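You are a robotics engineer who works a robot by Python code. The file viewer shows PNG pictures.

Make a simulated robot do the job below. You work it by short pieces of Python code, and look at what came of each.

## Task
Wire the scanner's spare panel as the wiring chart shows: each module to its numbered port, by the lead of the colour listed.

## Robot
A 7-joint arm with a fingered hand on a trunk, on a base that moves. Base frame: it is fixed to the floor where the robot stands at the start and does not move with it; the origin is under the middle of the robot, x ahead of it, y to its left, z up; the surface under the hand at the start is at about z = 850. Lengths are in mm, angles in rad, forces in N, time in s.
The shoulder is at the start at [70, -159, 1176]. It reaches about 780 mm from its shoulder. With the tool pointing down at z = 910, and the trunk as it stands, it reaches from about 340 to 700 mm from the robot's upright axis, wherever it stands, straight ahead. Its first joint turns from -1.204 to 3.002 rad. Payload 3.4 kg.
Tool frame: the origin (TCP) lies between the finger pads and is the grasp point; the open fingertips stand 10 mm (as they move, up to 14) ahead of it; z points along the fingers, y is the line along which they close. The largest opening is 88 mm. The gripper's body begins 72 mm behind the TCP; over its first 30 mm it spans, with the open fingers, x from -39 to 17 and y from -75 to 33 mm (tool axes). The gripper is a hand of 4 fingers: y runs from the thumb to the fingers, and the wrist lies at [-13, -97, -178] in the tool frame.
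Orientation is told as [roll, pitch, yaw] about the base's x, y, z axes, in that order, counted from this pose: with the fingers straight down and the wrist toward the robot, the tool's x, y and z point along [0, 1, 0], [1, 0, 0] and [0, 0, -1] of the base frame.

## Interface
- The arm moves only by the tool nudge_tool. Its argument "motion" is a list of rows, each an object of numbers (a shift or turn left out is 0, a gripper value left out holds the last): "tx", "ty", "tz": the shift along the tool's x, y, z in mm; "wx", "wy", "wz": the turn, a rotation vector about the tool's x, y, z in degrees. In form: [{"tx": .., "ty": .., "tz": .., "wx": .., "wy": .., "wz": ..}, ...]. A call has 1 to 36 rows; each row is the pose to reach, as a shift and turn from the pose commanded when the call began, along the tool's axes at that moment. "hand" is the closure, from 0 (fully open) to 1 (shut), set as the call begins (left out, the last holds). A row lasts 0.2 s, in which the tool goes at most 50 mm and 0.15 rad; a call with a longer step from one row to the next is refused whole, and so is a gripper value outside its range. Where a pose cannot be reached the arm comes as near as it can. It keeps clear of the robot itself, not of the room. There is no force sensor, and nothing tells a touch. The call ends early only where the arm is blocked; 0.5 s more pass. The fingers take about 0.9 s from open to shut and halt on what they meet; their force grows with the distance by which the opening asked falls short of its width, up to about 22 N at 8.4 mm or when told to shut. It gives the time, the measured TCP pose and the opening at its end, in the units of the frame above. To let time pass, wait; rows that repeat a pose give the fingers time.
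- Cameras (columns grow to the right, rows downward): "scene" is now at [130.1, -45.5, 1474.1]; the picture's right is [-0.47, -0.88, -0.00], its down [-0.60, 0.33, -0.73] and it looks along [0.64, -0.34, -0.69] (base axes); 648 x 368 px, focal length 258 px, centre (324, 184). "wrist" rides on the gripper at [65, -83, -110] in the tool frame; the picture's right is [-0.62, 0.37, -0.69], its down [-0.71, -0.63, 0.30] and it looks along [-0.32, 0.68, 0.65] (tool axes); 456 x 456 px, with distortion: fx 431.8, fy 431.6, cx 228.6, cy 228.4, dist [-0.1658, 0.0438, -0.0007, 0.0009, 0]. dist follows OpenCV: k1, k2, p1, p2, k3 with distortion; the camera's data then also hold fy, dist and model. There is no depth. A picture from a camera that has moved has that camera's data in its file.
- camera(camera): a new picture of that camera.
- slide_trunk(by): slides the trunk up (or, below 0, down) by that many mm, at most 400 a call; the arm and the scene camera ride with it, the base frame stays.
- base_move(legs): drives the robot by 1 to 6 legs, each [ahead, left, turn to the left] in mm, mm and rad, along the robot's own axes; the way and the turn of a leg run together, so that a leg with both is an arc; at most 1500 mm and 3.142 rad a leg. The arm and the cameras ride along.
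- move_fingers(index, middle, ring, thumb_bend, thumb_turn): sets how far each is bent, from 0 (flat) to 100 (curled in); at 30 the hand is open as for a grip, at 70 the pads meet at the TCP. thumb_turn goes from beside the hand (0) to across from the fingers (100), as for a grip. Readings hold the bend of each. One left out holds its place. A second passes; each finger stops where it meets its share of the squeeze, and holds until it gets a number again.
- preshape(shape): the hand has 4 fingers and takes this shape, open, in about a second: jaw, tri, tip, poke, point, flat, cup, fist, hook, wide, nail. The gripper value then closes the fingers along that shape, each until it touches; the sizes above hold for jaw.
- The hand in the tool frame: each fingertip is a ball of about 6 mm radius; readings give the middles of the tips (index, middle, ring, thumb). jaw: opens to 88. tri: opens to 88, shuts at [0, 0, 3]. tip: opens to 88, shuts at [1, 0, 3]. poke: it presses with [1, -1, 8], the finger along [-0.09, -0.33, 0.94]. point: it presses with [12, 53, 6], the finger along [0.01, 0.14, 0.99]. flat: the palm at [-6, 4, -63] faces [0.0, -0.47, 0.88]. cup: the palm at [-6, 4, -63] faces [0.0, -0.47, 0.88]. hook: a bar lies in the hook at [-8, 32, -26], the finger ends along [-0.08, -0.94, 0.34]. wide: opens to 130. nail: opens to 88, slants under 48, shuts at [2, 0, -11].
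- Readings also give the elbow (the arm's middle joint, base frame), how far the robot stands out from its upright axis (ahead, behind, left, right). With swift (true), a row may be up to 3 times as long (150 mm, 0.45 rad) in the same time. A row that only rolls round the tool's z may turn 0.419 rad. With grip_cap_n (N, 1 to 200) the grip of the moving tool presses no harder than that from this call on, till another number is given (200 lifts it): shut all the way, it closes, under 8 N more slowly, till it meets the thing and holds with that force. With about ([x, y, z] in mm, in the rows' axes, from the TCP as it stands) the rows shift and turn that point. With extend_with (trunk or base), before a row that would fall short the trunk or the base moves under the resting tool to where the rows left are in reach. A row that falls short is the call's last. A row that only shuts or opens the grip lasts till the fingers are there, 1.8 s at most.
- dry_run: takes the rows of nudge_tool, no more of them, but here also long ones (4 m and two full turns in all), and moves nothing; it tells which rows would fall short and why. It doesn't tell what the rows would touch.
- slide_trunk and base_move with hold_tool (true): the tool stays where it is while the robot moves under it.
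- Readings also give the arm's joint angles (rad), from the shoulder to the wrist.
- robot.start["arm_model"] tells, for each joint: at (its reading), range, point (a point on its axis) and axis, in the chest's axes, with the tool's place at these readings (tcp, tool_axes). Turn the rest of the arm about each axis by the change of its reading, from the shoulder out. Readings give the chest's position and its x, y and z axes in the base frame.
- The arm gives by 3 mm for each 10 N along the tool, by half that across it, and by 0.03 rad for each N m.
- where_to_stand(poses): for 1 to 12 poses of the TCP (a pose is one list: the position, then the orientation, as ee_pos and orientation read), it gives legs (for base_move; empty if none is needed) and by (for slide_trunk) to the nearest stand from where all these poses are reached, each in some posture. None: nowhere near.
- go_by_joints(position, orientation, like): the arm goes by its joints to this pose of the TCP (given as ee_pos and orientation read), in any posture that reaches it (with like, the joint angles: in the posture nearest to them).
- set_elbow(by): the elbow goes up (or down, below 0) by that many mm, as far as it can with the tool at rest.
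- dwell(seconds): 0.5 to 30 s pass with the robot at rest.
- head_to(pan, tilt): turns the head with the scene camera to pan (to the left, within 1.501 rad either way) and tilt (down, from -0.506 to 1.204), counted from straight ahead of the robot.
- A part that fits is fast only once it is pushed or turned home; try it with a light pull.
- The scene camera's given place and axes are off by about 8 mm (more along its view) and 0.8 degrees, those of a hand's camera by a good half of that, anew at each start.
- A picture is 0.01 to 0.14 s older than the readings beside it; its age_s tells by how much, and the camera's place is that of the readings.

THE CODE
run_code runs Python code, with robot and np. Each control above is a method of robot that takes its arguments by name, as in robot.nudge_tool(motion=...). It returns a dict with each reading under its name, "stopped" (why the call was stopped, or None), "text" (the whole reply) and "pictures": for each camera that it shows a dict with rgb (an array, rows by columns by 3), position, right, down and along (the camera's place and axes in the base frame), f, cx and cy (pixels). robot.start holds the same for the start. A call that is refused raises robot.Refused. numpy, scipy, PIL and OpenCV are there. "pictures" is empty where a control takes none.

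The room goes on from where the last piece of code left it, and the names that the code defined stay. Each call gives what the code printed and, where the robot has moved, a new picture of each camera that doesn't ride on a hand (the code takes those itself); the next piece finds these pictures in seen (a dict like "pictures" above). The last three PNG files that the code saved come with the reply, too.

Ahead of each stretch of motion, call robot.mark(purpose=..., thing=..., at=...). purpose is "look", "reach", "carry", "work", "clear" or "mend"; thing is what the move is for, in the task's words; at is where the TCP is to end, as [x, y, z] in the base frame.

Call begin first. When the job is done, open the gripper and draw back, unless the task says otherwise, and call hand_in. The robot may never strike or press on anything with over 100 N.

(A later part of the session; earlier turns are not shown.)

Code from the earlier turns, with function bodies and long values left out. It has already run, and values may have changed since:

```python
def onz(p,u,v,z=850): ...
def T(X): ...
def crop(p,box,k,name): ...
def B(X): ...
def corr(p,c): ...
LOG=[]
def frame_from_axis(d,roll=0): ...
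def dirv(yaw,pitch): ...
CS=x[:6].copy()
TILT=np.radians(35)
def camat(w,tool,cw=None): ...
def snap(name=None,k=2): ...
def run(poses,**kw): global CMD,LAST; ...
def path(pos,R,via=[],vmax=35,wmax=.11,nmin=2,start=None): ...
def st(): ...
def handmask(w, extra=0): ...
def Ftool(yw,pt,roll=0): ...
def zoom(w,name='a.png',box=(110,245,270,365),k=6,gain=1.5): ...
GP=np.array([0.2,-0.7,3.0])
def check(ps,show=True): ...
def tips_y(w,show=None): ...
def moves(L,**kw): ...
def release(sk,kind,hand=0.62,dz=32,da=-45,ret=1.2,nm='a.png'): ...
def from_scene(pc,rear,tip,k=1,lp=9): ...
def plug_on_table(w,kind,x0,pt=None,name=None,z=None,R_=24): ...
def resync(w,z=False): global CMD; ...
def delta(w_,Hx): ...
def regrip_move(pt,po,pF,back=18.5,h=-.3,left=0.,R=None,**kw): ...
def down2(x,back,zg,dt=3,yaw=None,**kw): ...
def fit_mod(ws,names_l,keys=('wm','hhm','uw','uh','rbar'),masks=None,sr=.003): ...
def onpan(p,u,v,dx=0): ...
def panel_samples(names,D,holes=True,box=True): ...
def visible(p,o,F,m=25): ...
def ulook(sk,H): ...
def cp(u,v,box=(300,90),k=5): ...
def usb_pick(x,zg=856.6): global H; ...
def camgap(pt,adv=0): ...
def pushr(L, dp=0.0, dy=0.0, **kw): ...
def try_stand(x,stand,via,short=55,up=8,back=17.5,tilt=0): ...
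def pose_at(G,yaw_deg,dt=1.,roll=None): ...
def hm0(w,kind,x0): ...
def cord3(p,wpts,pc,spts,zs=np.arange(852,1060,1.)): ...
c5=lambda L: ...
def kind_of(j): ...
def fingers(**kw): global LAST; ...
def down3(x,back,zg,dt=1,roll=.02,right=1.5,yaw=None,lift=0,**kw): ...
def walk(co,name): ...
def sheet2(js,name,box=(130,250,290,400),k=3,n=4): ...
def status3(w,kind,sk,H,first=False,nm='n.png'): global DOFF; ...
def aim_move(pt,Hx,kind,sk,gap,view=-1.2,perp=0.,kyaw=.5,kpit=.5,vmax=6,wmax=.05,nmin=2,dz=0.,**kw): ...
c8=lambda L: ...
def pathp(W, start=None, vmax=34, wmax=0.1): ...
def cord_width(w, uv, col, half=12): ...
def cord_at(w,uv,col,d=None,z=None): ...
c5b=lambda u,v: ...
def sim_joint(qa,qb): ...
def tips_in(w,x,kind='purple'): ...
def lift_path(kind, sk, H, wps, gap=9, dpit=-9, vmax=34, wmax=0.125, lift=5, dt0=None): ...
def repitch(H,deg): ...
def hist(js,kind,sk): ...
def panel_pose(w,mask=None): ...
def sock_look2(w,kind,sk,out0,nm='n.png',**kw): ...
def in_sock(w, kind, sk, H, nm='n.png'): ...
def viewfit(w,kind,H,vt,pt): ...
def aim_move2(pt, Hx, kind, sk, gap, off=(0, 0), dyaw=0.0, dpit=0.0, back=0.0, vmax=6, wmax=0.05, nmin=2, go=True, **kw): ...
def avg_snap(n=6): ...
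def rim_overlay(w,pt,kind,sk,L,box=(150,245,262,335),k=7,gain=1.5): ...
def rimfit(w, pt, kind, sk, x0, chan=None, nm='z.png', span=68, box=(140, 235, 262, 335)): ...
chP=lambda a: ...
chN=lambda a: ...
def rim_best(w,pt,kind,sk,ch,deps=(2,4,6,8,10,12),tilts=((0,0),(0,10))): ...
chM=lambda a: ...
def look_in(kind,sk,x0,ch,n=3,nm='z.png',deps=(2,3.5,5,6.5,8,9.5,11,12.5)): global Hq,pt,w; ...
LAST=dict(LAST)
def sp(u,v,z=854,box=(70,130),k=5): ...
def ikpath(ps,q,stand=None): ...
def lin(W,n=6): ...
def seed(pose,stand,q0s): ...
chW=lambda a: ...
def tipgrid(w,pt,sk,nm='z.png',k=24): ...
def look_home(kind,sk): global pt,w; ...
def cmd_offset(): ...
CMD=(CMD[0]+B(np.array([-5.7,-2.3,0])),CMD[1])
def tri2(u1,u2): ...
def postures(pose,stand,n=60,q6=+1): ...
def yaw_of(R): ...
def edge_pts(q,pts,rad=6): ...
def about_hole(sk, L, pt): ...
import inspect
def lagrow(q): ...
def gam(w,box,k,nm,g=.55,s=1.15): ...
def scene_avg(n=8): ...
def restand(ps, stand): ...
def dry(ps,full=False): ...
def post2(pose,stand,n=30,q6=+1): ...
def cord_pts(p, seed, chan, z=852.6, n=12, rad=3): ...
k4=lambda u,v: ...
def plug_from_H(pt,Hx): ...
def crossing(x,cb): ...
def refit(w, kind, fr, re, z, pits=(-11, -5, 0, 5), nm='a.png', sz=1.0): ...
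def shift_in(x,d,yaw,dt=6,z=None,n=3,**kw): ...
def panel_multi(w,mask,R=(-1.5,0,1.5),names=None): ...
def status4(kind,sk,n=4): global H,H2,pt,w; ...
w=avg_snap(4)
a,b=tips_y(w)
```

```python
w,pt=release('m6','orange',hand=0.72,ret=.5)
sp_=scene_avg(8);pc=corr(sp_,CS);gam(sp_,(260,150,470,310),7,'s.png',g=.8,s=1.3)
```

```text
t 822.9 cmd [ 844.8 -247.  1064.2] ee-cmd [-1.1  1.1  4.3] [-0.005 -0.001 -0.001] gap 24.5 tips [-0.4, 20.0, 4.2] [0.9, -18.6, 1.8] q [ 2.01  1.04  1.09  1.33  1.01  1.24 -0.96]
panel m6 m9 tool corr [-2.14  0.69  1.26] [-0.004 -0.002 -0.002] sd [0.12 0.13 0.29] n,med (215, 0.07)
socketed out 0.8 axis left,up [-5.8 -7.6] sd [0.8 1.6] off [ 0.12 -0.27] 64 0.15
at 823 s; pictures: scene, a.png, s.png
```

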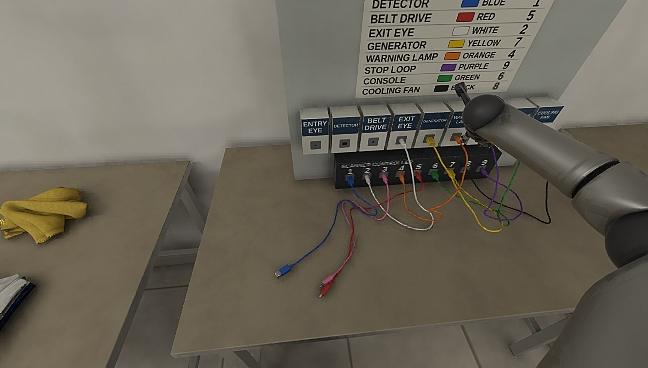

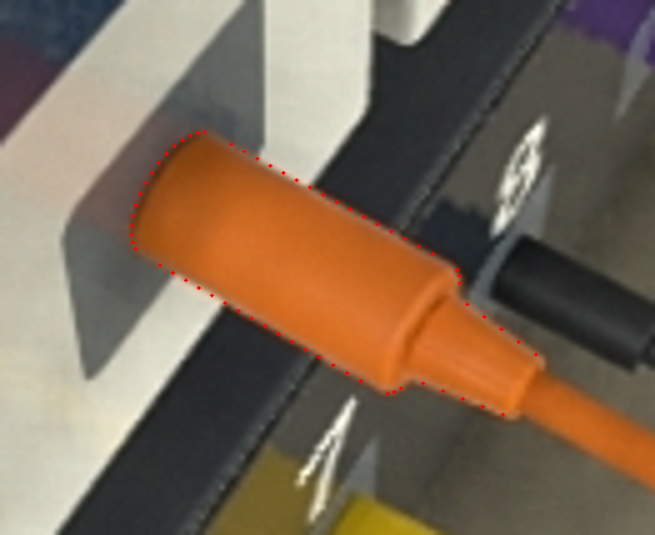

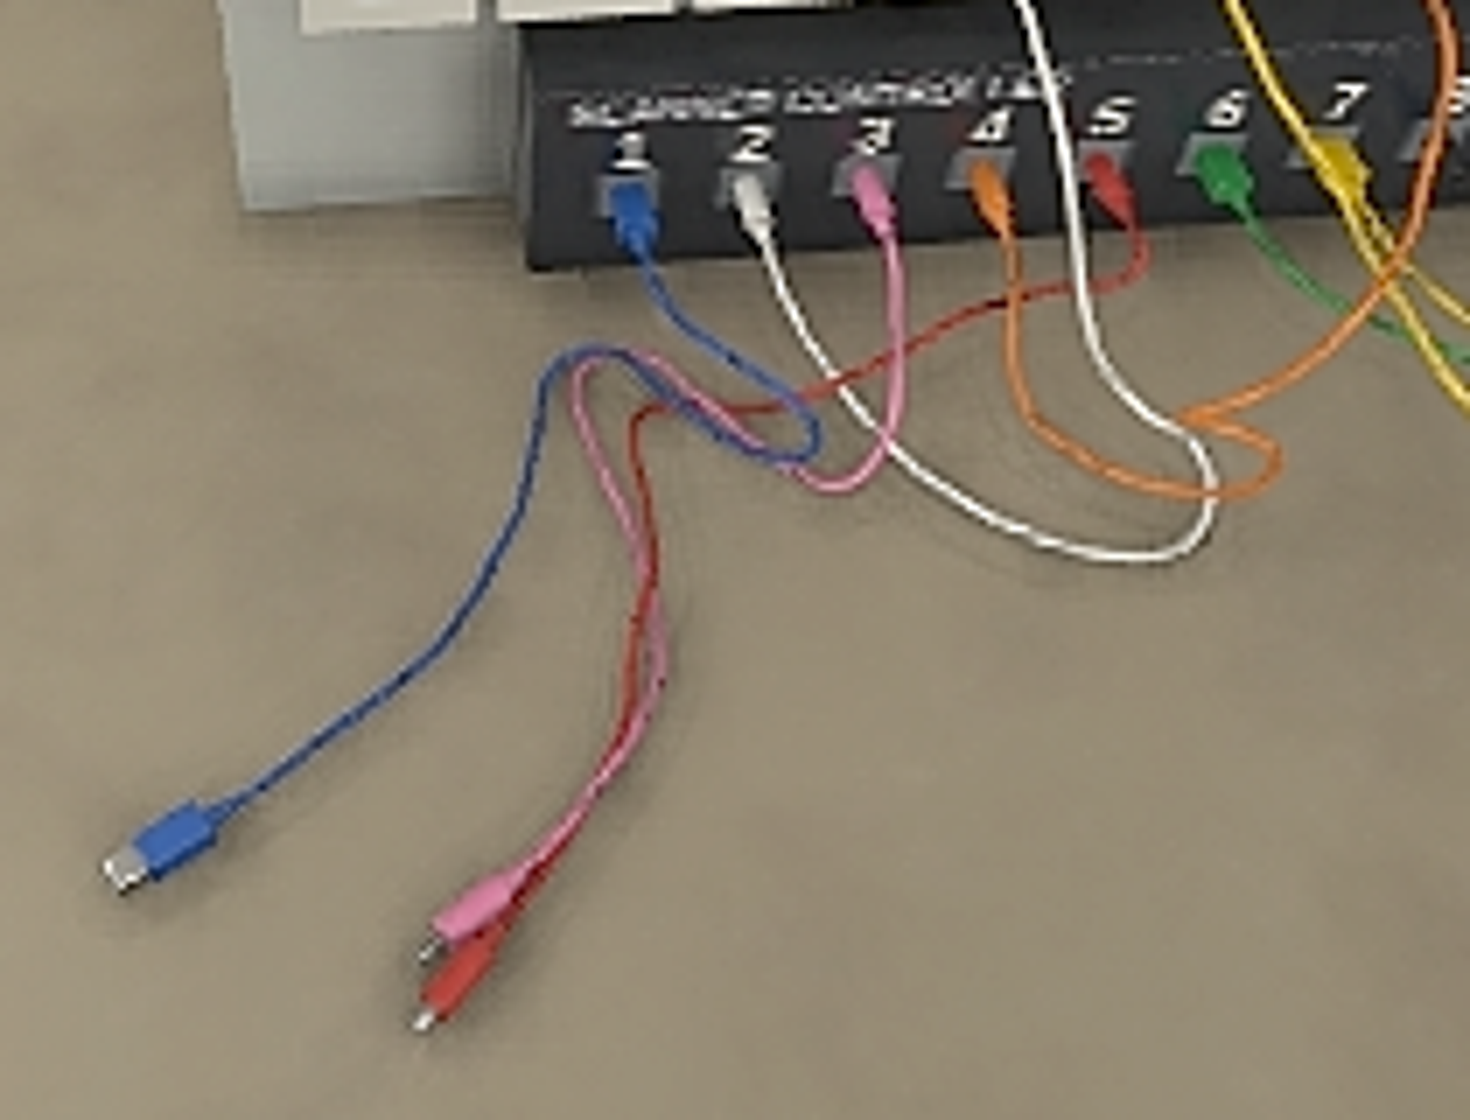

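```python
k7=lambda u,v:(260*7+u,150*7+v)
xp=from_scene(pc,k7(507,885),k7(421,958),k=7,lp=14);xr=from_scene(pc,k7(488,943),k7(415,1027),k=7)
gam(sp_,(305,255,365,305),20,'s.png',g=.8,s=1.3)
G=xp[:3]-dirv(xp[3],0)*17.5+[-2,-3,0];G[2]=856.5
p1,R1=pose_at(G,np.degrees(xp[3]),-6,.02);p1=p1-R1[:,2]*58+[0,0,8];g1=T(p1+R1@GP);print(g1)
ps=pathp([(800,-170,1088,12,0),(765,20,1065,60,-3),(685,115,985,112,-5),(*g1,np.degrees(xp[3]),-6)],vmax=44,wmax=.125)
check(ps);Q,m,e=ikpath(ps,np.array(LAST['joint angles']));print(Q[::2].round(2))
```

```text
scene: front [598.  160.1 856.5] yaw 125 len 39
scene: front [573.5 169.  856.5] yaw 133 len 37
[623.105 120.377 915.218]
21 rows; every row is in reach | model end q [ 1.72  1.21  1.08  2.11  1.84  0.52 -2.94] margin 0.06
[[ 2.04  1.08  1.09  1.41  1.    1.25 -0.96]
 [ 2.14  1.21  1.1   1.75  0.97  1.32 -0.98]
 [ 2.15  1.24  1.12  1.91  1.    1.25 -1.06]
 [ 2.14  1.22  1.13  1.98  1.06  1.15 -1.18]
 [ 2.12  1.2   1.13  2.01  1.13  1.02 -1.33]
 [ 2.09  1.19  1.13  2.03  1.23  0.89 -1.55]
 [ 2.06  1.18  1.13  2.03  1.37  0.77 -1.81]
 [ 2.    1.16  1.12  2.02  1.55  0.67 -2.13]
 [ 1.92  1.15  1.13  2.01  1.75  0.61 -2.49]
 [ 1.79  1.18  1.12  2.07  1.85  0.57 -2.84]
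 [ 1.72  1.21  1.08  2.11  1.84  0.52 -2.94]]
at 823 s; pictures: scene, s.png
```

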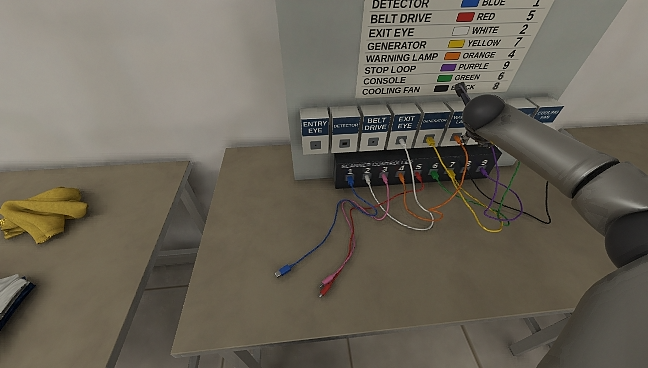

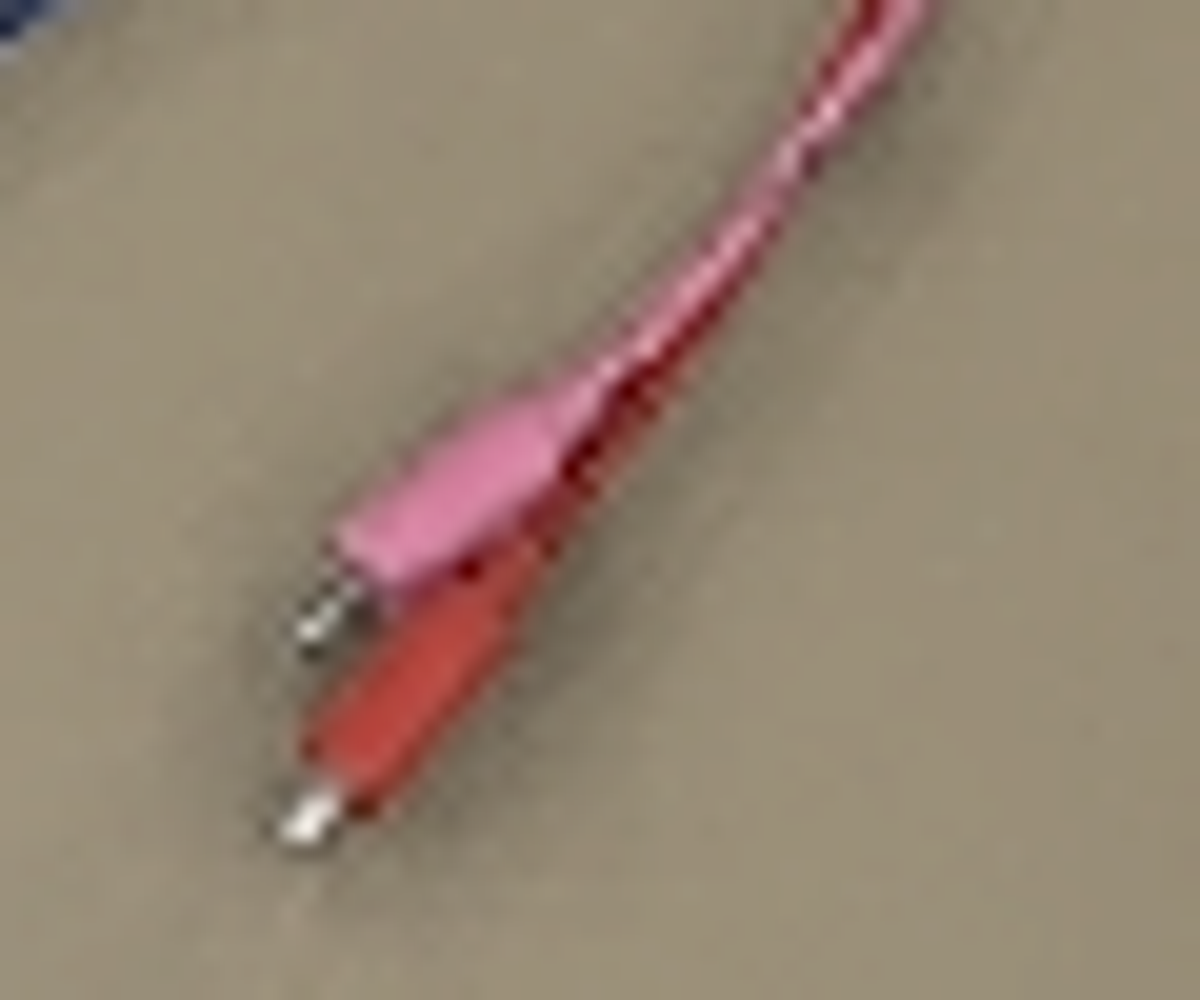

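```python
print(LAST['elbow'],T(np.array(LAST['elbow'])))
tail=[pose_at(G,125,-6,.02),pose_at(G,140,-8,.02),pose_at(G,130,6,.02),pose_at((640,190,880),105,-4,.02),pose_at((676,203,860),88,6,.02),pose_at((730,190,950),50,4,.02),pose_at((800,160,1020),12,2,.02),pose_at((868,152,1033),0,0,.02),pose_at((902,153,1033),0,0,.02)]
print(dry(ps+tail))
Q,m,e=ikpath(ps+tail,np.array(LAST['joint angles']));print(Q[-10:].round(2),e)
```

```text
[332.1, -348.1, 1216.4] [ 441.632 -190.854 1216.4  ]
every row is in reach
[[ 1.72  1.21  1.08  2.11  1.84  0.52 -2.94]
 [ 1.63  1.1   0.97  2.1   1.59  0.33 -2.76]
 [ 0.84  1.06  1.95  1.98  1.65  0.83 -2.97]
 [ 0.32  0.9   2.54  1.92  1.63  1.01 -2.97]
 [ 0.41  0.83  2.41  2.17  0.85  1.   -2.25]
 [ 0.29  0.7   2.46  2.08  0.57  0.89 -1.95]
 [ 0.45  0.34  2.49  2.15 -0.01  1.6  -1.47]
 [ 0.78 -0.03  2.54  1.69 -0.45  1.98 -1.29]
 [ 1.08 -0.11  2.54  1.15 -0.37  1.94 -1.07]
 [ 1.21 -0.16  2.54  0.87 -0.31  1.8  -1.02]] 0.162
at 823 s; pictures: scene
```

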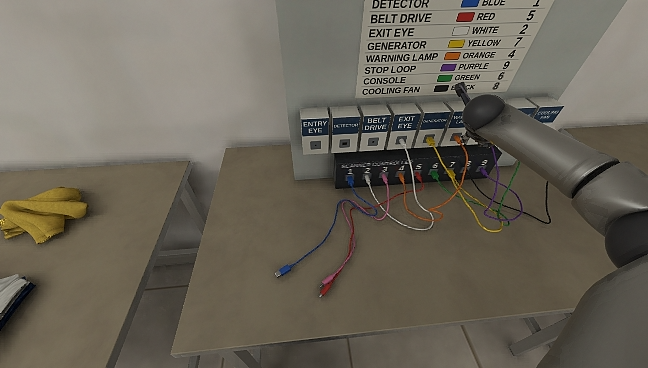

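```python
for W in ([(800,-170,1088,10,0),(760,20,1060,35,0),(690,130,960,65,2),(645,135,922,100,0),(*g1,125,-3)],
          [(800,-170,1088,10,0),(755,20,1050,35,0),(680,120,945,62,4),(640,128,918,95,4),(*g1,125,2)]):
    ps=pathp(W,vmax=44,wmax=.125);print(len(ps),dry(ps+tail[:max(0,36-len(ps))]))
    Q,m,e=ikpath(ps+tail,np.array(LAST['joint angles']));print(Q[8:len(ps):3].round(2));print(Q[-10:].round(2),e)
```

```text
22 every row is in reach
[[ 2.04  1.05  1.11  2.22  0.86  1.21 -0.77]
 [ 1.87  1.05  1.01  2.34  0.55  0.97 -0.75]
 [ 1.9   1.15  0.88  2.31  0.58  0.59 -1.11]
 [ 2.16  1.03  0.54  2.21  0.96  0.18 -1.64]
 [ 2.37  0.58  0.12  2.09  1.03 -0.37 -1.71]]
[[ 2.37  0.55  0.11  2.08  1.   -0.41 -1.7 ]
 [ 2.07  0.77  0.39  2.1   1.1  -0.09 -2.02]
 [ 2.15  0.43  0.19  1.98  1.01 -0.44 -1.93]
 [ 2.07  0.49  0.16  1.92  1.07 -0.6  -1.8 ]
 [ 1.59  0.97  1.08  2.17  0.69  0.49 -1.52]
 [ 1.24  0.94  1.34  2.08  0.31  0.59 -1.06]
 [ 1.32  0.73  1.57  2.15  0.44  1.42 -0.69]
 [ 1.45  0.4   1.71  1.69  0.62  1.94 -0.48]
 [ 1.51  0.16  1.72  1.15  0.62  1.88 -0.56]
 [ 1.54  0.05  1.71  0.87  0.61  1.75 -0.65]] 0.0
22 every row is in reach
[[ 2.01  1.07  1.08  2.27  0.79  1.21 -0.71]
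 [ 1.83  1.1   0.96  2.39  0.41  0.96 -0.67]
 [ 1.88  1.21  0.83  2.34  0.43  0.54 -1.01]
 [ 2.2   1.04  0.43  2.2   0.8   0.07 -1.48]
 [ 2.31  0.7   0.18  2.05  0.76 -0.39 -1.48]]
[[ 2.31  0.67  0.17  2.03  0.74 -0.43 -1.47]
 [ 2.05  0.81  0.43  2.1   0.77 -0.06 -1.72]
 [ 2.12  0.55  0.28  1.98  0.74 -0.35 -1.73]
 [ 2.03  0.64  0.28  1.92  0.82 -0.48 -1.64]
 [ 1.61  0.97  1.06  2.17  0.69  0.48 -1.51]
 [ 1.25  0.94  1.33  2.08  0.3   0.58 -1.05]
 [ 1.33  0.73  1.56  2.15  0.44  1.42 -0.68]
 [ 1.46  0.4   1.7   1.69  0.63  1.93 -0.47]
 [ 1.52  0.17  1.71  1.15  0.63  1.87 -0.55]
 [ 1.54  0.05  1.7   0.87  0.62  1.74 -0.65]] 0.0
at 823 s; pictures: scene
```

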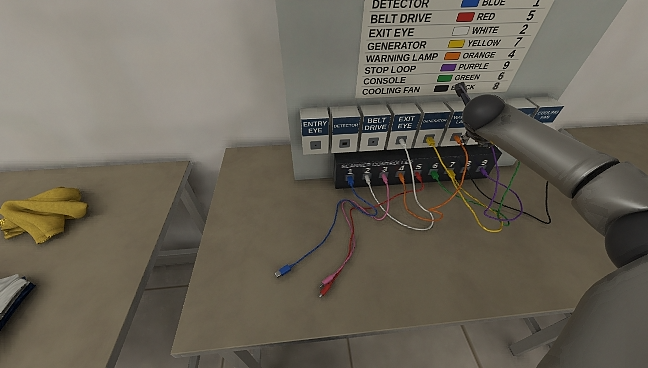

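```python
ps=pathp([(800,-170,1088,10,0),(760,20,1060,35,0),(690,130,960,65,2),(645,135,922,100,0),(g1[0],g1[1]+5,g1[2],125,-3)],vmax=44,wmax=.125)
if check(ps):
    robot.mark(purpose='reach',thing='pink lead plug',at=B(G).tolist())
    run(ps,hand=0.74);st();w=avg_snap(4);crop(w,(0,0,456,456),2,'a.png');gam(w,(20,270,260,456),5,'z.png',g=.8,s=1.3)
```

```text
22 rows; every row is in reach | model end q [ 2.36  0.56  0.13  2.08  1.   -0.4  -1.7 ] margin 0.17
t 828.5 cmd [624.7 124.4 917.6] ee-cmd [-0.6  2.1  0.6] [-0.001  0.001  0.   ] gap 23.2 tips [-0.1, 17.8, 4.3] [0.3, -17.3, 1.5] q [ 2.35  0.57  0.15  2.09  0.98 -0.37 -1.68]
at 828 s; pictures: scene, a.png, z.png
```

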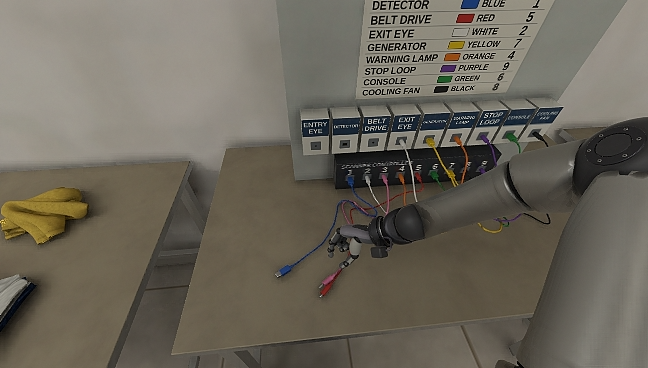

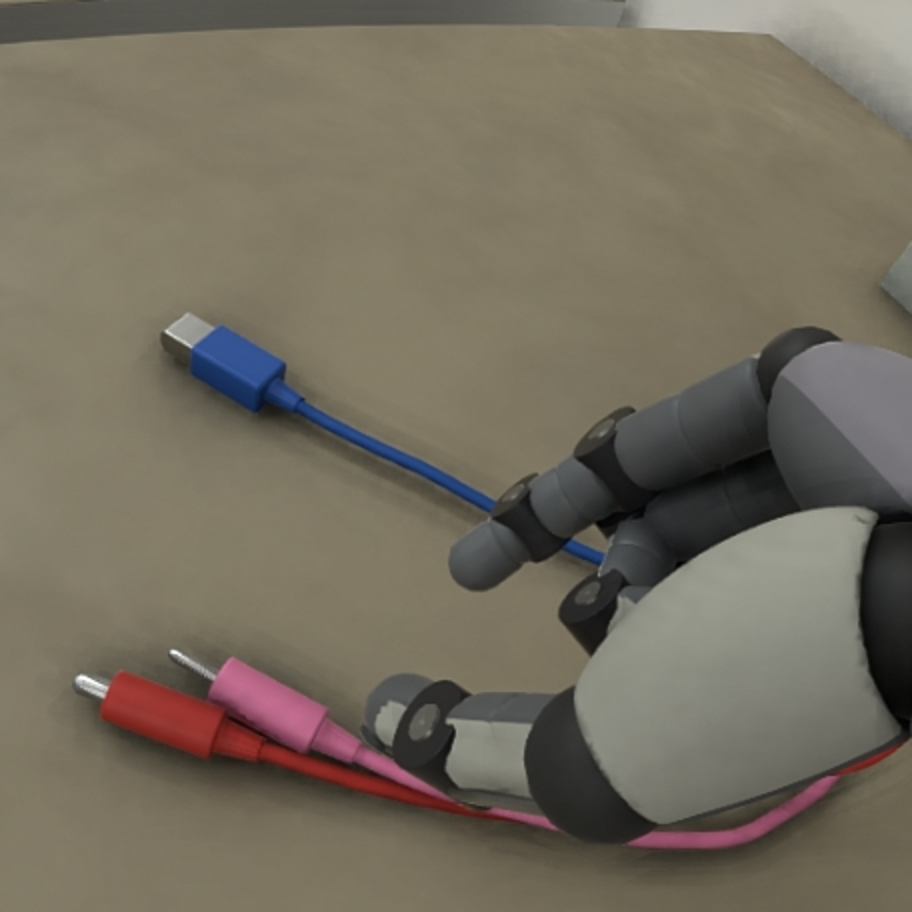

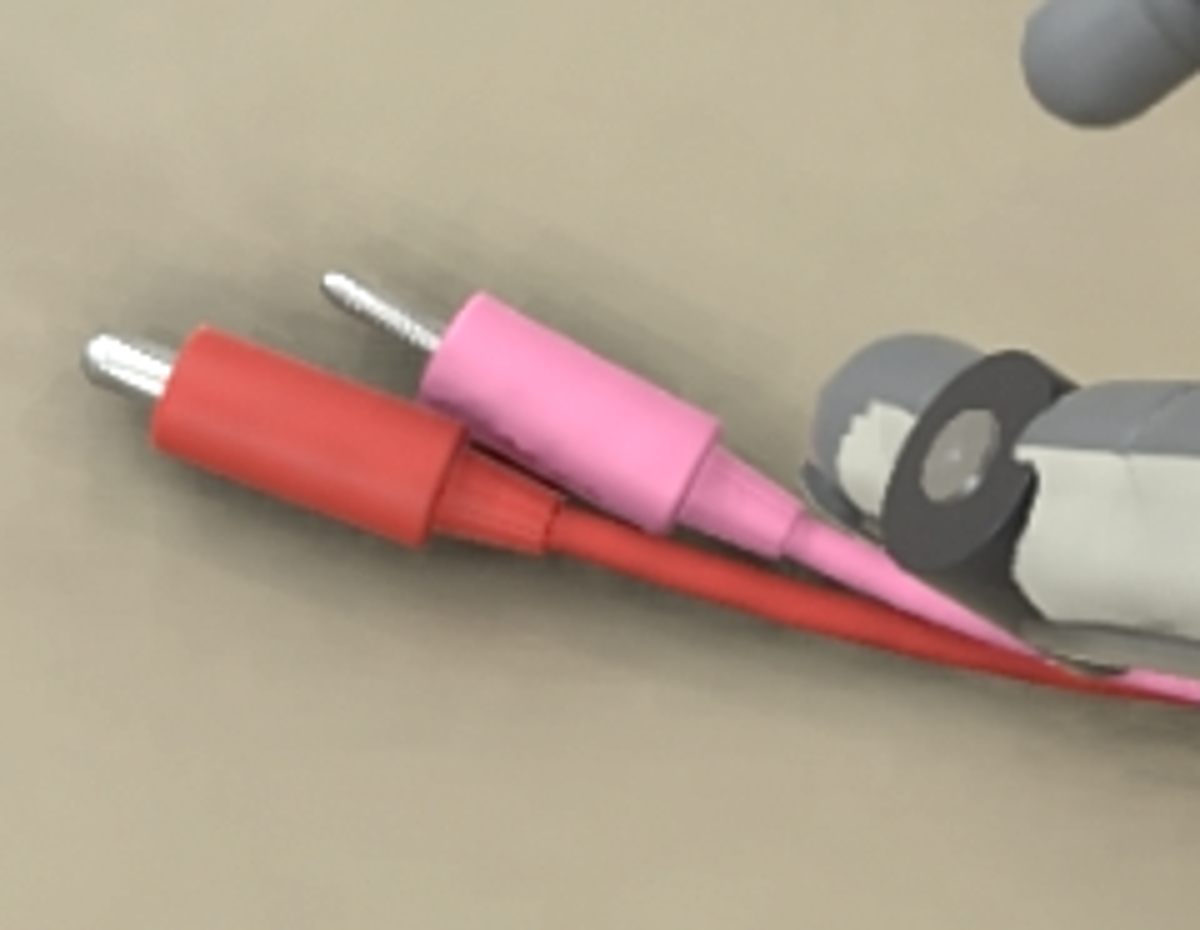

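```python
pw=camat(w,w['tool']);pw['rgb']=w['rgb']
k5=lambda u,v:(20*5+u,270*5+v)
xp=from_scene(pw,k5(690,478),k5(325,278),k=5,lp=14.2);xr=from_scene(pw,k5(440,490),k5(82,352),k=5)
xp,_=plug_on_table(w,'pink',xp,name='a.png',R_=5);xr,_=plug_on_table(w,'red',xr,name='n.png',R_=5)
kk=lambda u,v:(20+(u+.5)/5-.5,270+(v+.5)/5-.5)
cr=np.array([T(onz(pw,*kk(*q),z)) for q,z in [((550,527),856.4),((650,557),856),((750,590),855),((850,620),854),((950,650),853),((1050,675),853)]])
cp=np.array([T(onz(pw,*kk(*q),z)) for q,z in [((790,530),856.5),((880,580),856.5),((960,625),856.5),((1180,688),857)]])
Fq=frame_from_axis(dirv(xp[3],0));ip=lambda P:((np.atleast_2d(P)-xp[:3])@Fq).round(1)
print('red in pink frame',ip([xr[:3]-dirv(xr[3],0)*s for s in (-9,0,26,37)]).tolist(),ip(cr).tolist());print('pink cord',ip(cp).tolist())
cb=cord_pts(pw,[(155,206),(240,251)],lambda r:r[...,2]-r[...,0],n=7,rad=8);print(cb.round(1))
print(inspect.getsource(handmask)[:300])
```

```text
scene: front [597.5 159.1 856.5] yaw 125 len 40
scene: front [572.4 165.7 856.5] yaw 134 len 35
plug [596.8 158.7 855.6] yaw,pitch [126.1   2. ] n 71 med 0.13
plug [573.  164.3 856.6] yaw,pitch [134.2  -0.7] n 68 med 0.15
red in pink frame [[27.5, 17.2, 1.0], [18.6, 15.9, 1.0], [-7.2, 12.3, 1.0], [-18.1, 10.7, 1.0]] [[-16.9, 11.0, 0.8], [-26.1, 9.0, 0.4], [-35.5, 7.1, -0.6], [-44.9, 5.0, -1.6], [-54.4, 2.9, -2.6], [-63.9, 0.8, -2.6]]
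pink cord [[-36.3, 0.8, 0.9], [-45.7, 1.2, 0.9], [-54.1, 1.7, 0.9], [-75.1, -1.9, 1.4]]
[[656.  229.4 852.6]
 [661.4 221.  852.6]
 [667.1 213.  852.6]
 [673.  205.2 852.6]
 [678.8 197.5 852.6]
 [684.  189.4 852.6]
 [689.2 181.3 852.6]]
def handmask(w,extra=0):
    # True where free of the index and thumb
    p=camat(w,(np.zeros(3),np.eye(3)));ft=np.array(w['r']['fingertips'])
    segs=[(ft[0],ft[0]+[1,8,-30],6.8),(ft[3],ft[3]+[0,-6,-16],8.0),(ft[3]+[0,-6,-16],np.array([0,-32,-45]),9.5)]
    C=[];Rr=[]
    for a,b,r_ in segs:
at 828 s; pictures: a.png, n.png
```

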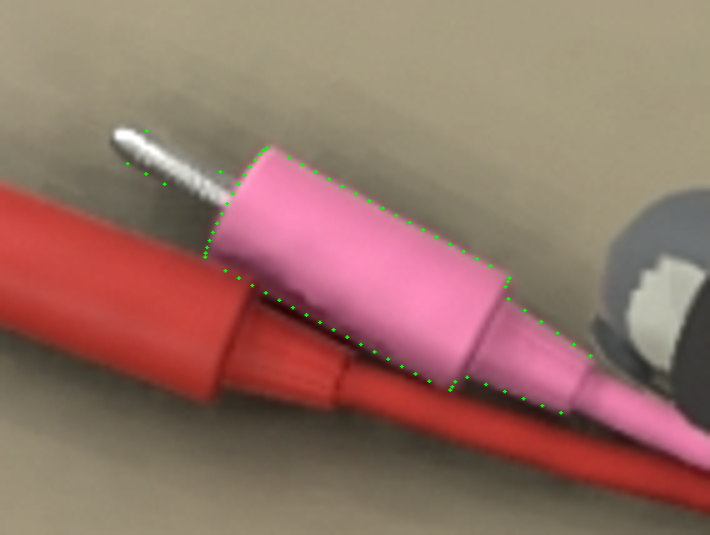

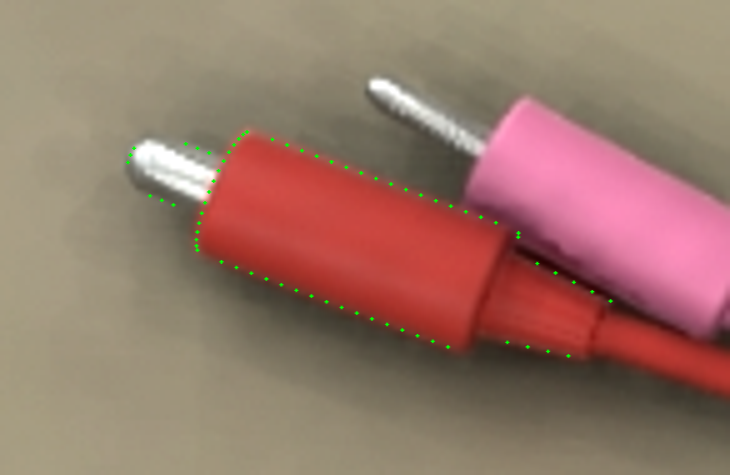

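```python
resync(w)
xp[2]=856.5;xp[4]=0
def PF(x,u,v,z):
    g=x[:3]+frame_from_axis(dirv(x[3],0))@[u,v,0];g[2]=z;return g
yw=np.degrees(xp[3]);p1,R1=pose_at(PF(xp,25,-15.5,857.6),yw,-6,0.)
ps=path(p1,R1,via=[p1+[0,0,30]],vmax=17,wmax=.1)
if check(ps):
    run(ps);st();w=avg_snap(2);crop(w,(0,200,456,456),3,'z.png')
    xp,_=plug_on_table(w,'pink',xp,R_=5);xr,_=plug_on_table(w,'red',xr,R_=5);tips_in(w,xp);Fq=frame_from_axis(dirv(xp[3],0));print(ip([xr[:3]-dirv(xr[3],0)*s for s in (-9,0,26,37)]).tolist())
```

```text
8 rows; every row is in reach | model end q [ 1.81  0.87  0.73  2.14  0.95  0.16 -1.96] margin 0.36
t 830.5 cmd [596.1 187.1 860.1] ee-cmd [1.5 2.1 1.5] [-0.007  0.004 -0.002] gap 23.2 tips [-0.1, 17.8, 4.3] [0.3, -17.3, 1.5] q [ 1.83  0.85  0.72  2.14  0.91  0.16 -1.9 ]
plug [595.6 159.5 856.2] yaw,pitch [124.4   0.8] n 33 med 0.15
plug [571.6 165.4 855.7] yaw,pitch [134.7   0.6] n 71 med 0.38
I [ 25.7 -34.6   1.3] T [23.2  2.3  2.7] uI 31.46 uT -0.86 SUM 30.59 tips z 857.9 859.2
[[27.3, 18.1, -0.5], [18.4, 16.5, -0.5], [-7.2, 11.8, -0.5], [-18.0, 9.8, -0.5]]
at 830 s; pictures: scene, z.png
```

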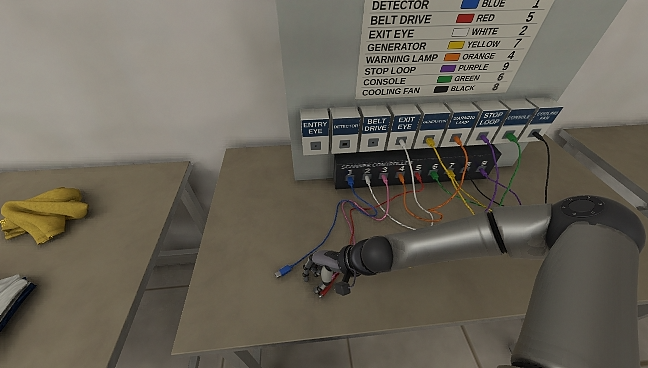

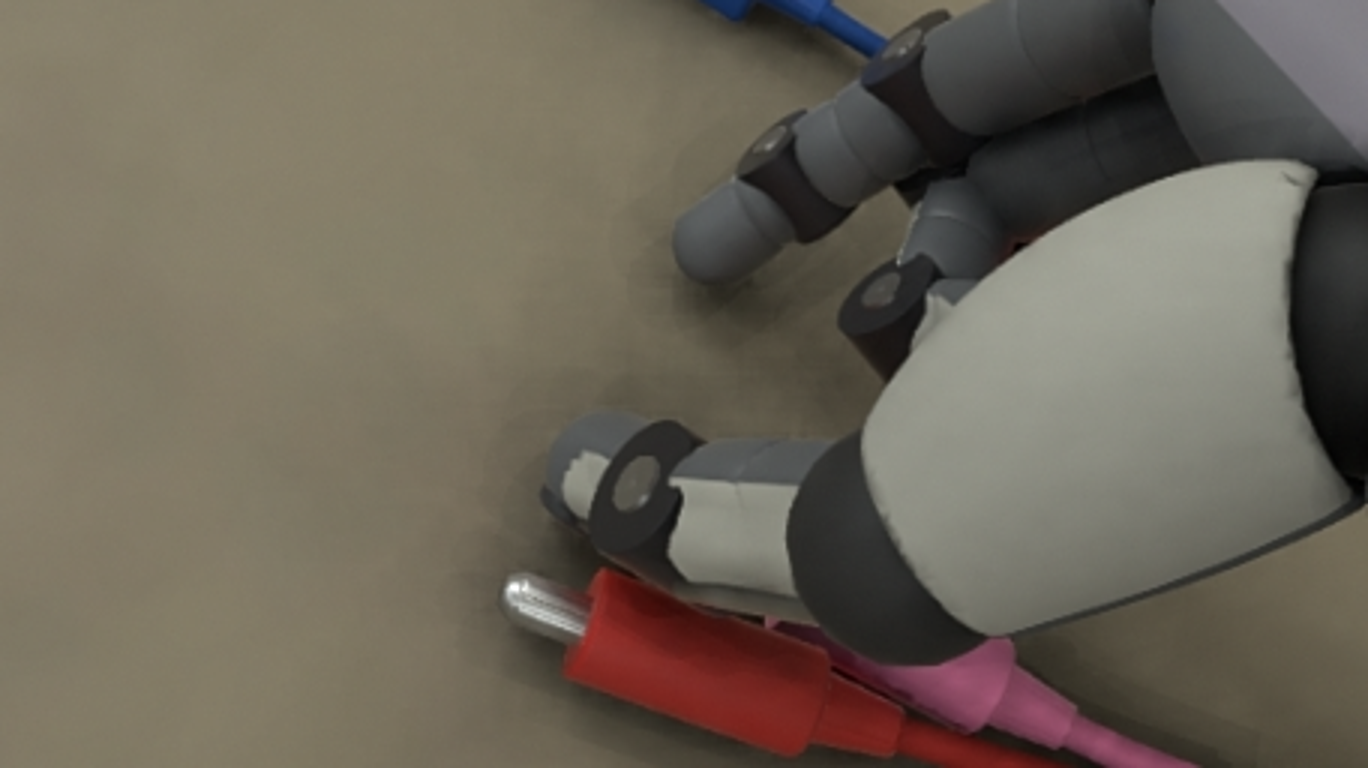

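```python
xp[3]=np.radians(125.5);yw=125.5
ps=[pose_at(PF(xp,u,v,z),yw,-6,r_) for u,v,z,r_ in [(20,-12,857.3,0),(15,-8,857,0),(8,-3.5,857,0),(0,0,857,0),(-8,1,857,.005),(-14,1,856.6,.01),(-17.5,0,856,.02)]]
if check(ps):
    run(ps);st();w=avg_snap(2);crop(w,(0,200,456,456),3,'z.png')
```

```text
7 rows; every row is in reach | model end q [ 2.05  0.78  0.41  2.09  0.98 -0.08 -1.91] margin 0.37
t 832.3 cmd [607.3 144.4 858.5] ee-cmd [0.3 1.8 1.2] [ 0.    -0.002  0.   ] gap 24.7 tips [-0.3, 15.9, 3.3] [0.7, -18.2, 2.1] q [ 2.04  0.78  0.43  2.09  0.96 -0.06 -1.89]
at 832 s; pictures: scene, z.png
```

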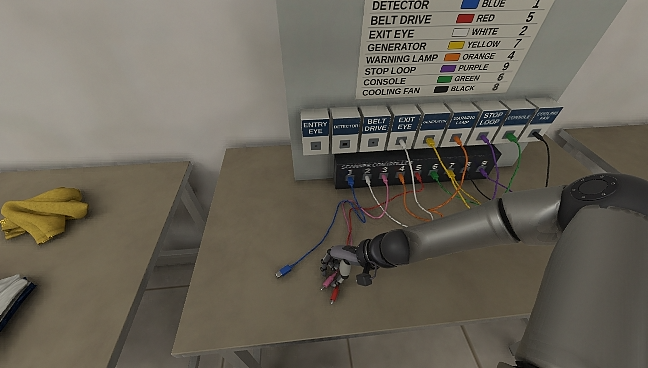

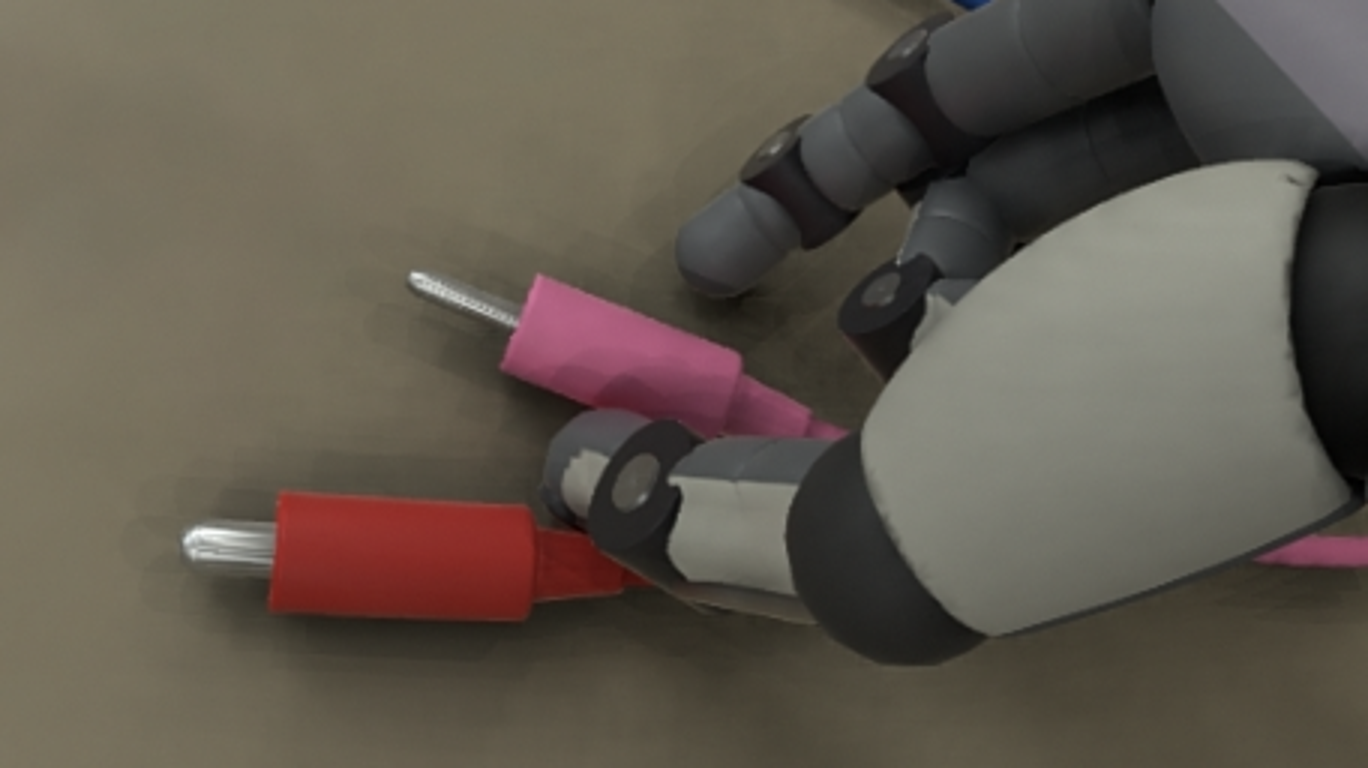

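```python
pw=camat(w,w['tool']);pw['rgb']=w['rgb']
xp=from_scene(pw,(730,600+395),(410,600+278),k=3,lp=14.2);xp,_=plug_on_table(w,'pink',xp,R_=5,name='a.png');tips_in(w,xp)
xr=from_scene(pw,(533,600+563),(182,600+545),k=3);xr,_=plug_on_table(w,'red',xr,R_=5)
sp_=scene_avg(8);pc=corr(sp_,CS);ch=lambda r:r[...,2]-r[...,0]
print(cord_pts(pc,[k4(372,541),k4(490,452)],ch).round(1).tolist())
wa=[q for q in LOG if 'r' in q and abs(q['r']['t']-828.5)<.2][-1];pa=camat(wa,wa['tool']);pa['rgb']=wa['rgb']
wb=[q for q in LOG if 'r' in q and abs(q['r']['t']-798.5)<.2][-1];pb=camat(wb,wb['tool']);pb['rgb']=wb['rgb']
for z in (852.6,854.5,856.2):
    f=lambda c:np.polyval(np.polyfit(c[:,1],c[:,0],1),[225,215,205]).round(1)
    print(z,'scene',f(cord_pts(pc,[k4(376,538),k4(420,506)],ch,z=z,n=6)),'far wrist',f(cord_pts(pa,[(155,206),(195,227)],ch,z=z,n=7,rad=8)),'near wrist',f(cord_pts(pb,[(130,349),(188,349)],ch,z=z,n=6,rad=10)))
xb=from_scene(pa,(270,386),(176,331),k=2,lp=12.9);xb,_=plug_on_table(wa,'usb',xb,R_=8,name='n.png')
xb2,_=plug_on_table(wb,'usb',xb,R_=14)
```

```text
scene: front [592.8 157.  856.5] yaw 136 len 41
plug [591.3 156.5 856. ] yaw,pitch [133.7  -0.7] n 51 med 0.11
I [-20.1 -20.8  -0.3] T [-15.8  15.    1.6] uI 17.92 uT -12.25 SUM 5.67 tips z 855.9 857.7
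scene: front [556.1 142.8 856.5] yaw 153 len 36
plug [555.7 142.2 856.5] yaw,pitch [152.9  -0.8] n 69 med 0.35
[[653.2, 235.5, 852.6], [657.9, 228.5, 852.6], [662.7, 221.5, 852.6], [668.1, 214.7, 852.6], [673.6, 207.8, 852.6], [679.4, 201.0, 852.6], [684.8, 193.8, 852.6], [690.3, 186.5, 852.6], [695.7, 179.0, 852.6], [701.7, 171.7, 852.6], [708.1, 164.6, 852.6], [714.6, 157.3, 852.6]]
852.6 scene [660.5 668.1 675.7] far wrist [658.7 665.8 672.8] near wrist [656.3 661.7 667.1]
854.5 scene [659.4 667.  674.6] far wrist [656.7 663.8 670.8] near wrist [655.3 660.7 666.2]
856.2 scene [658.4 666.  673.6] far wrist [655. 662. 669.] near wrist [654.5 659.9 665.3]
scene: front [636.  262.2 856.5] yaw 121 len 36
plug [634.2 261.5 856.2] yaw,pitch [119.5  -0.2  -0.3] n 81 med 0.12
plug [634.2 263.1 856.9] yaw,pitch [117.8   0.8  -0.2] n 65 med 0.25
at 832 s; pictures: a.png, n.png
```

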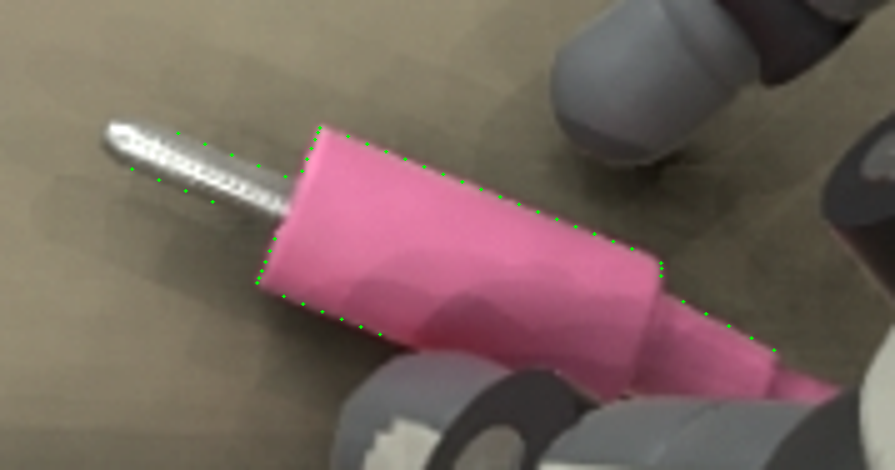

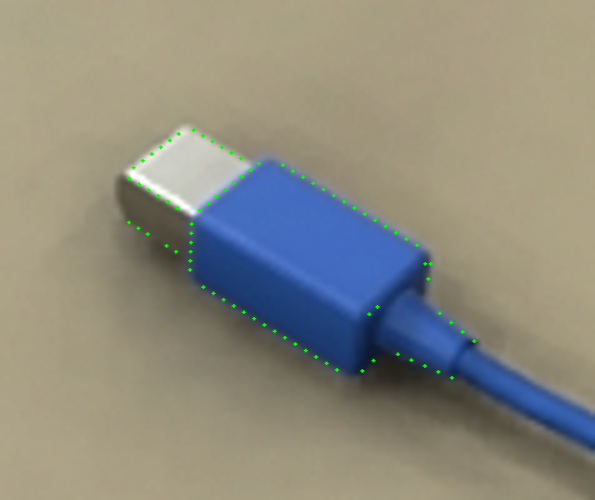

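```python
shift_in(xp,(.5,2.2,0),132,dt=-7,z=855.7,n=2)
w=snap();xp,_=plug_on_table(w,'pink',xp,R_=5);tips_in(w,xp)
Ga=np.array([672.2,201.,864.3]);G0=T(CMD[0]+CMD[1]@GP)
pre=[CMD,CMD,(CMD[0]+[0,0,6],CMD[1])]
ps=pre+pathp([(G0[0]+15,G0[1]+14,879,122,-6),(Ga[0]-10,Ga[1]-7,878,94,-3),(*Ga,88,-2)],start=pre[-1],vmax=30,wmax=.125)
ok=check(ps)
```

```text
G [603.8 144.1 855.7]
plug [591.9 157.2 855.7] yaw,pitch [134.2   0.6] n 63 med 0.12
I [-17.4 -16.7   0.2] T [-17.6  20.    2.2] uI 14.33 uT -15.91 SUM -1.58 tips z 855.8 857.7
12 rows; every row is in reach | model end q [ 1.37  0.89  1.27  2.12  0.42  0.74 -1.13] margin 0.36
at 834 s; pictures: scene
```

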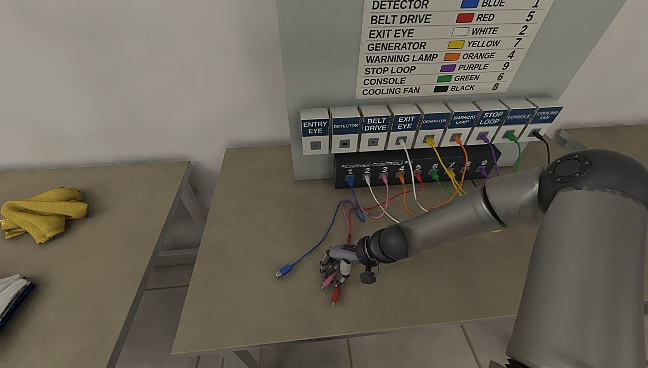

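```python
robot.mark(purpose='carry',thing='pink lead plug',at=B(Ga).tolist())
run(ps,hand=0.945);st();w=snap();zoom(w,'z.png',k=5);crop(w,(0,200,456,456),3,'a.png')
H=hm0(w,'pink',np.r_[GP+Ftool(0,TILT)[:,0]*17,0,TILT-.1]);x=plug_from_H(w['tool'],H);print(x[:3].round(1),np.degrees(x[3:]).round(1))
```

```text
t 836.8 cmd [672.9 199.2 866.7] ee-cmd [0.4 0.4 1.3] [-0.001  0.001 -0.001] gap 6.3 tips [0.9, 10.0, 4.1] [-0.6, -9.2, 2.8] q [ 1.39  0.88  1.24  2.12  0.41  0.74 -1.11]
t 836.8 SUM 2.75 diff 16.88 span 20.7 mid [-17.5  -0.    2.5] ang [-2.8 -6.9] I [0.8 9.8 3.7] T [  0.3 -10.9   2. ]
[672.3 219.  864.1] [90.6  4.9]
at 837 s; pictures: scene, z.png, a.png
```

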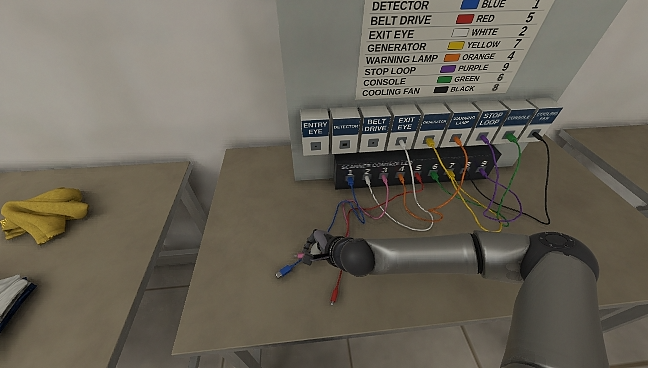

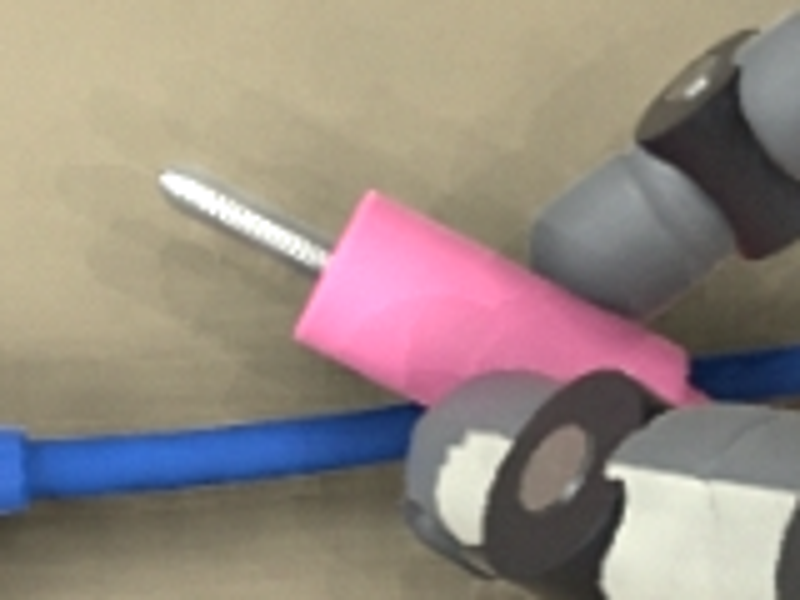

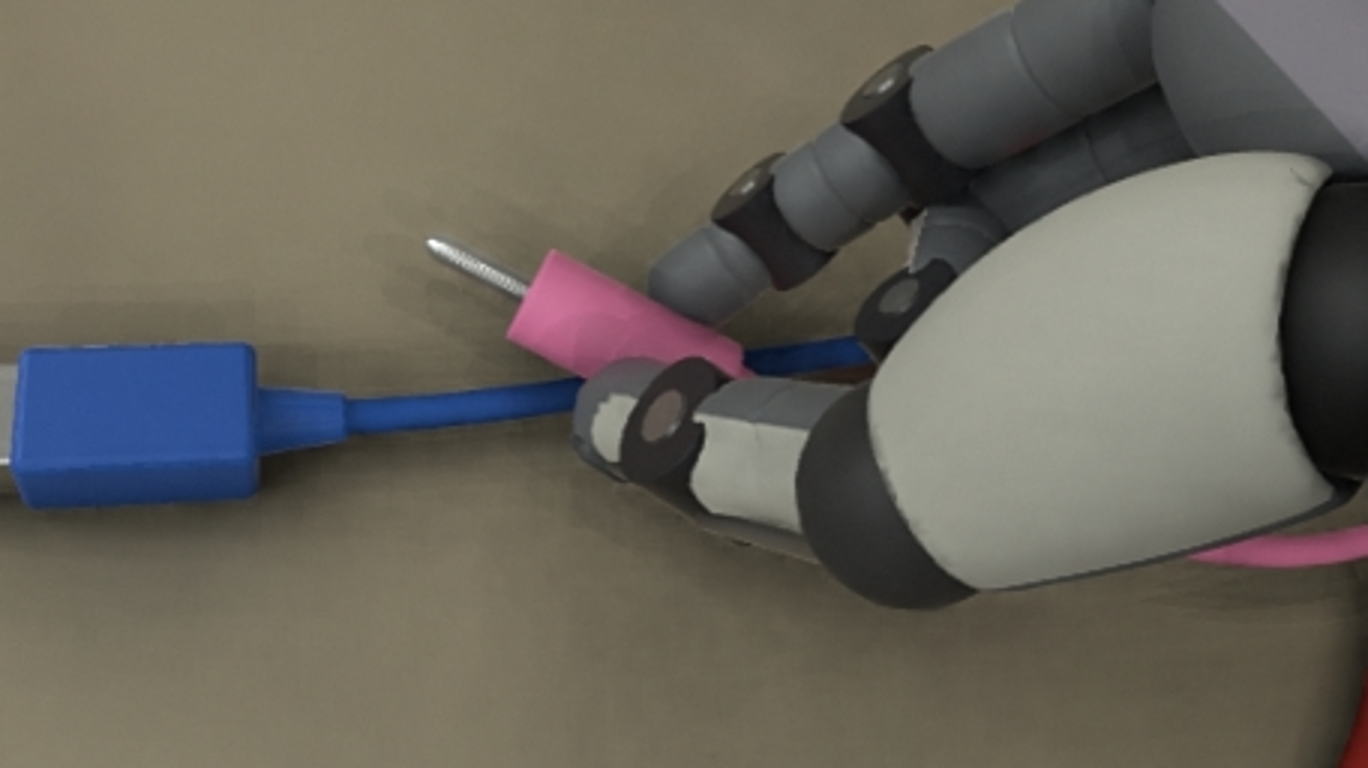

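```python
pw=camat(w,w['tool']);pw['rgb']=w['rgb']
cb=np.r_[cord_pts(pw,[(170,334),(188,332)],ch,z=854,n=3,rad=10),cord_pts(pw,[(256,320),(275,317.5)],ch,z=853.5,n=3,rad=10)];s=crossing(x,cb)
if 14<s<23:
    robot.mark(purpose='reach',thing='pink lead plug (lower grip)',at=CMD[0].tolist())
    G0=T(CMD[0]+CMD[1]@GP)
    ps=[pose_at(G0+[0,0,-1.2],88,-2,.02)];run(ps)
    ps=[CMD,pose_at(G0+[0,0,-2],88,2,.02),pose_at(G0+[0,0,-3.2],88,6,.02)]
    run(ps,hand=0.82);st();w=avg_snap(2);w=avg_snap(3);crop(w,(130,250,290,360),7,'z.png')
```

```text
cord crosses at back 15.4, angle 37
t 839.5 cmd [672.9 198.9 863.2] ee-cmd [ 0.9 -0.2  1.8] [-0.004 -0.004 -0.005] gap 17.1 tips [0.2, 13.9, 3.1] [0.1, -15.3, 2.7] q [ 1.29  0.94  1.29  2.09  0.27  0.59 -1.  ]
at 840 s; pictures: scene, z.png
```

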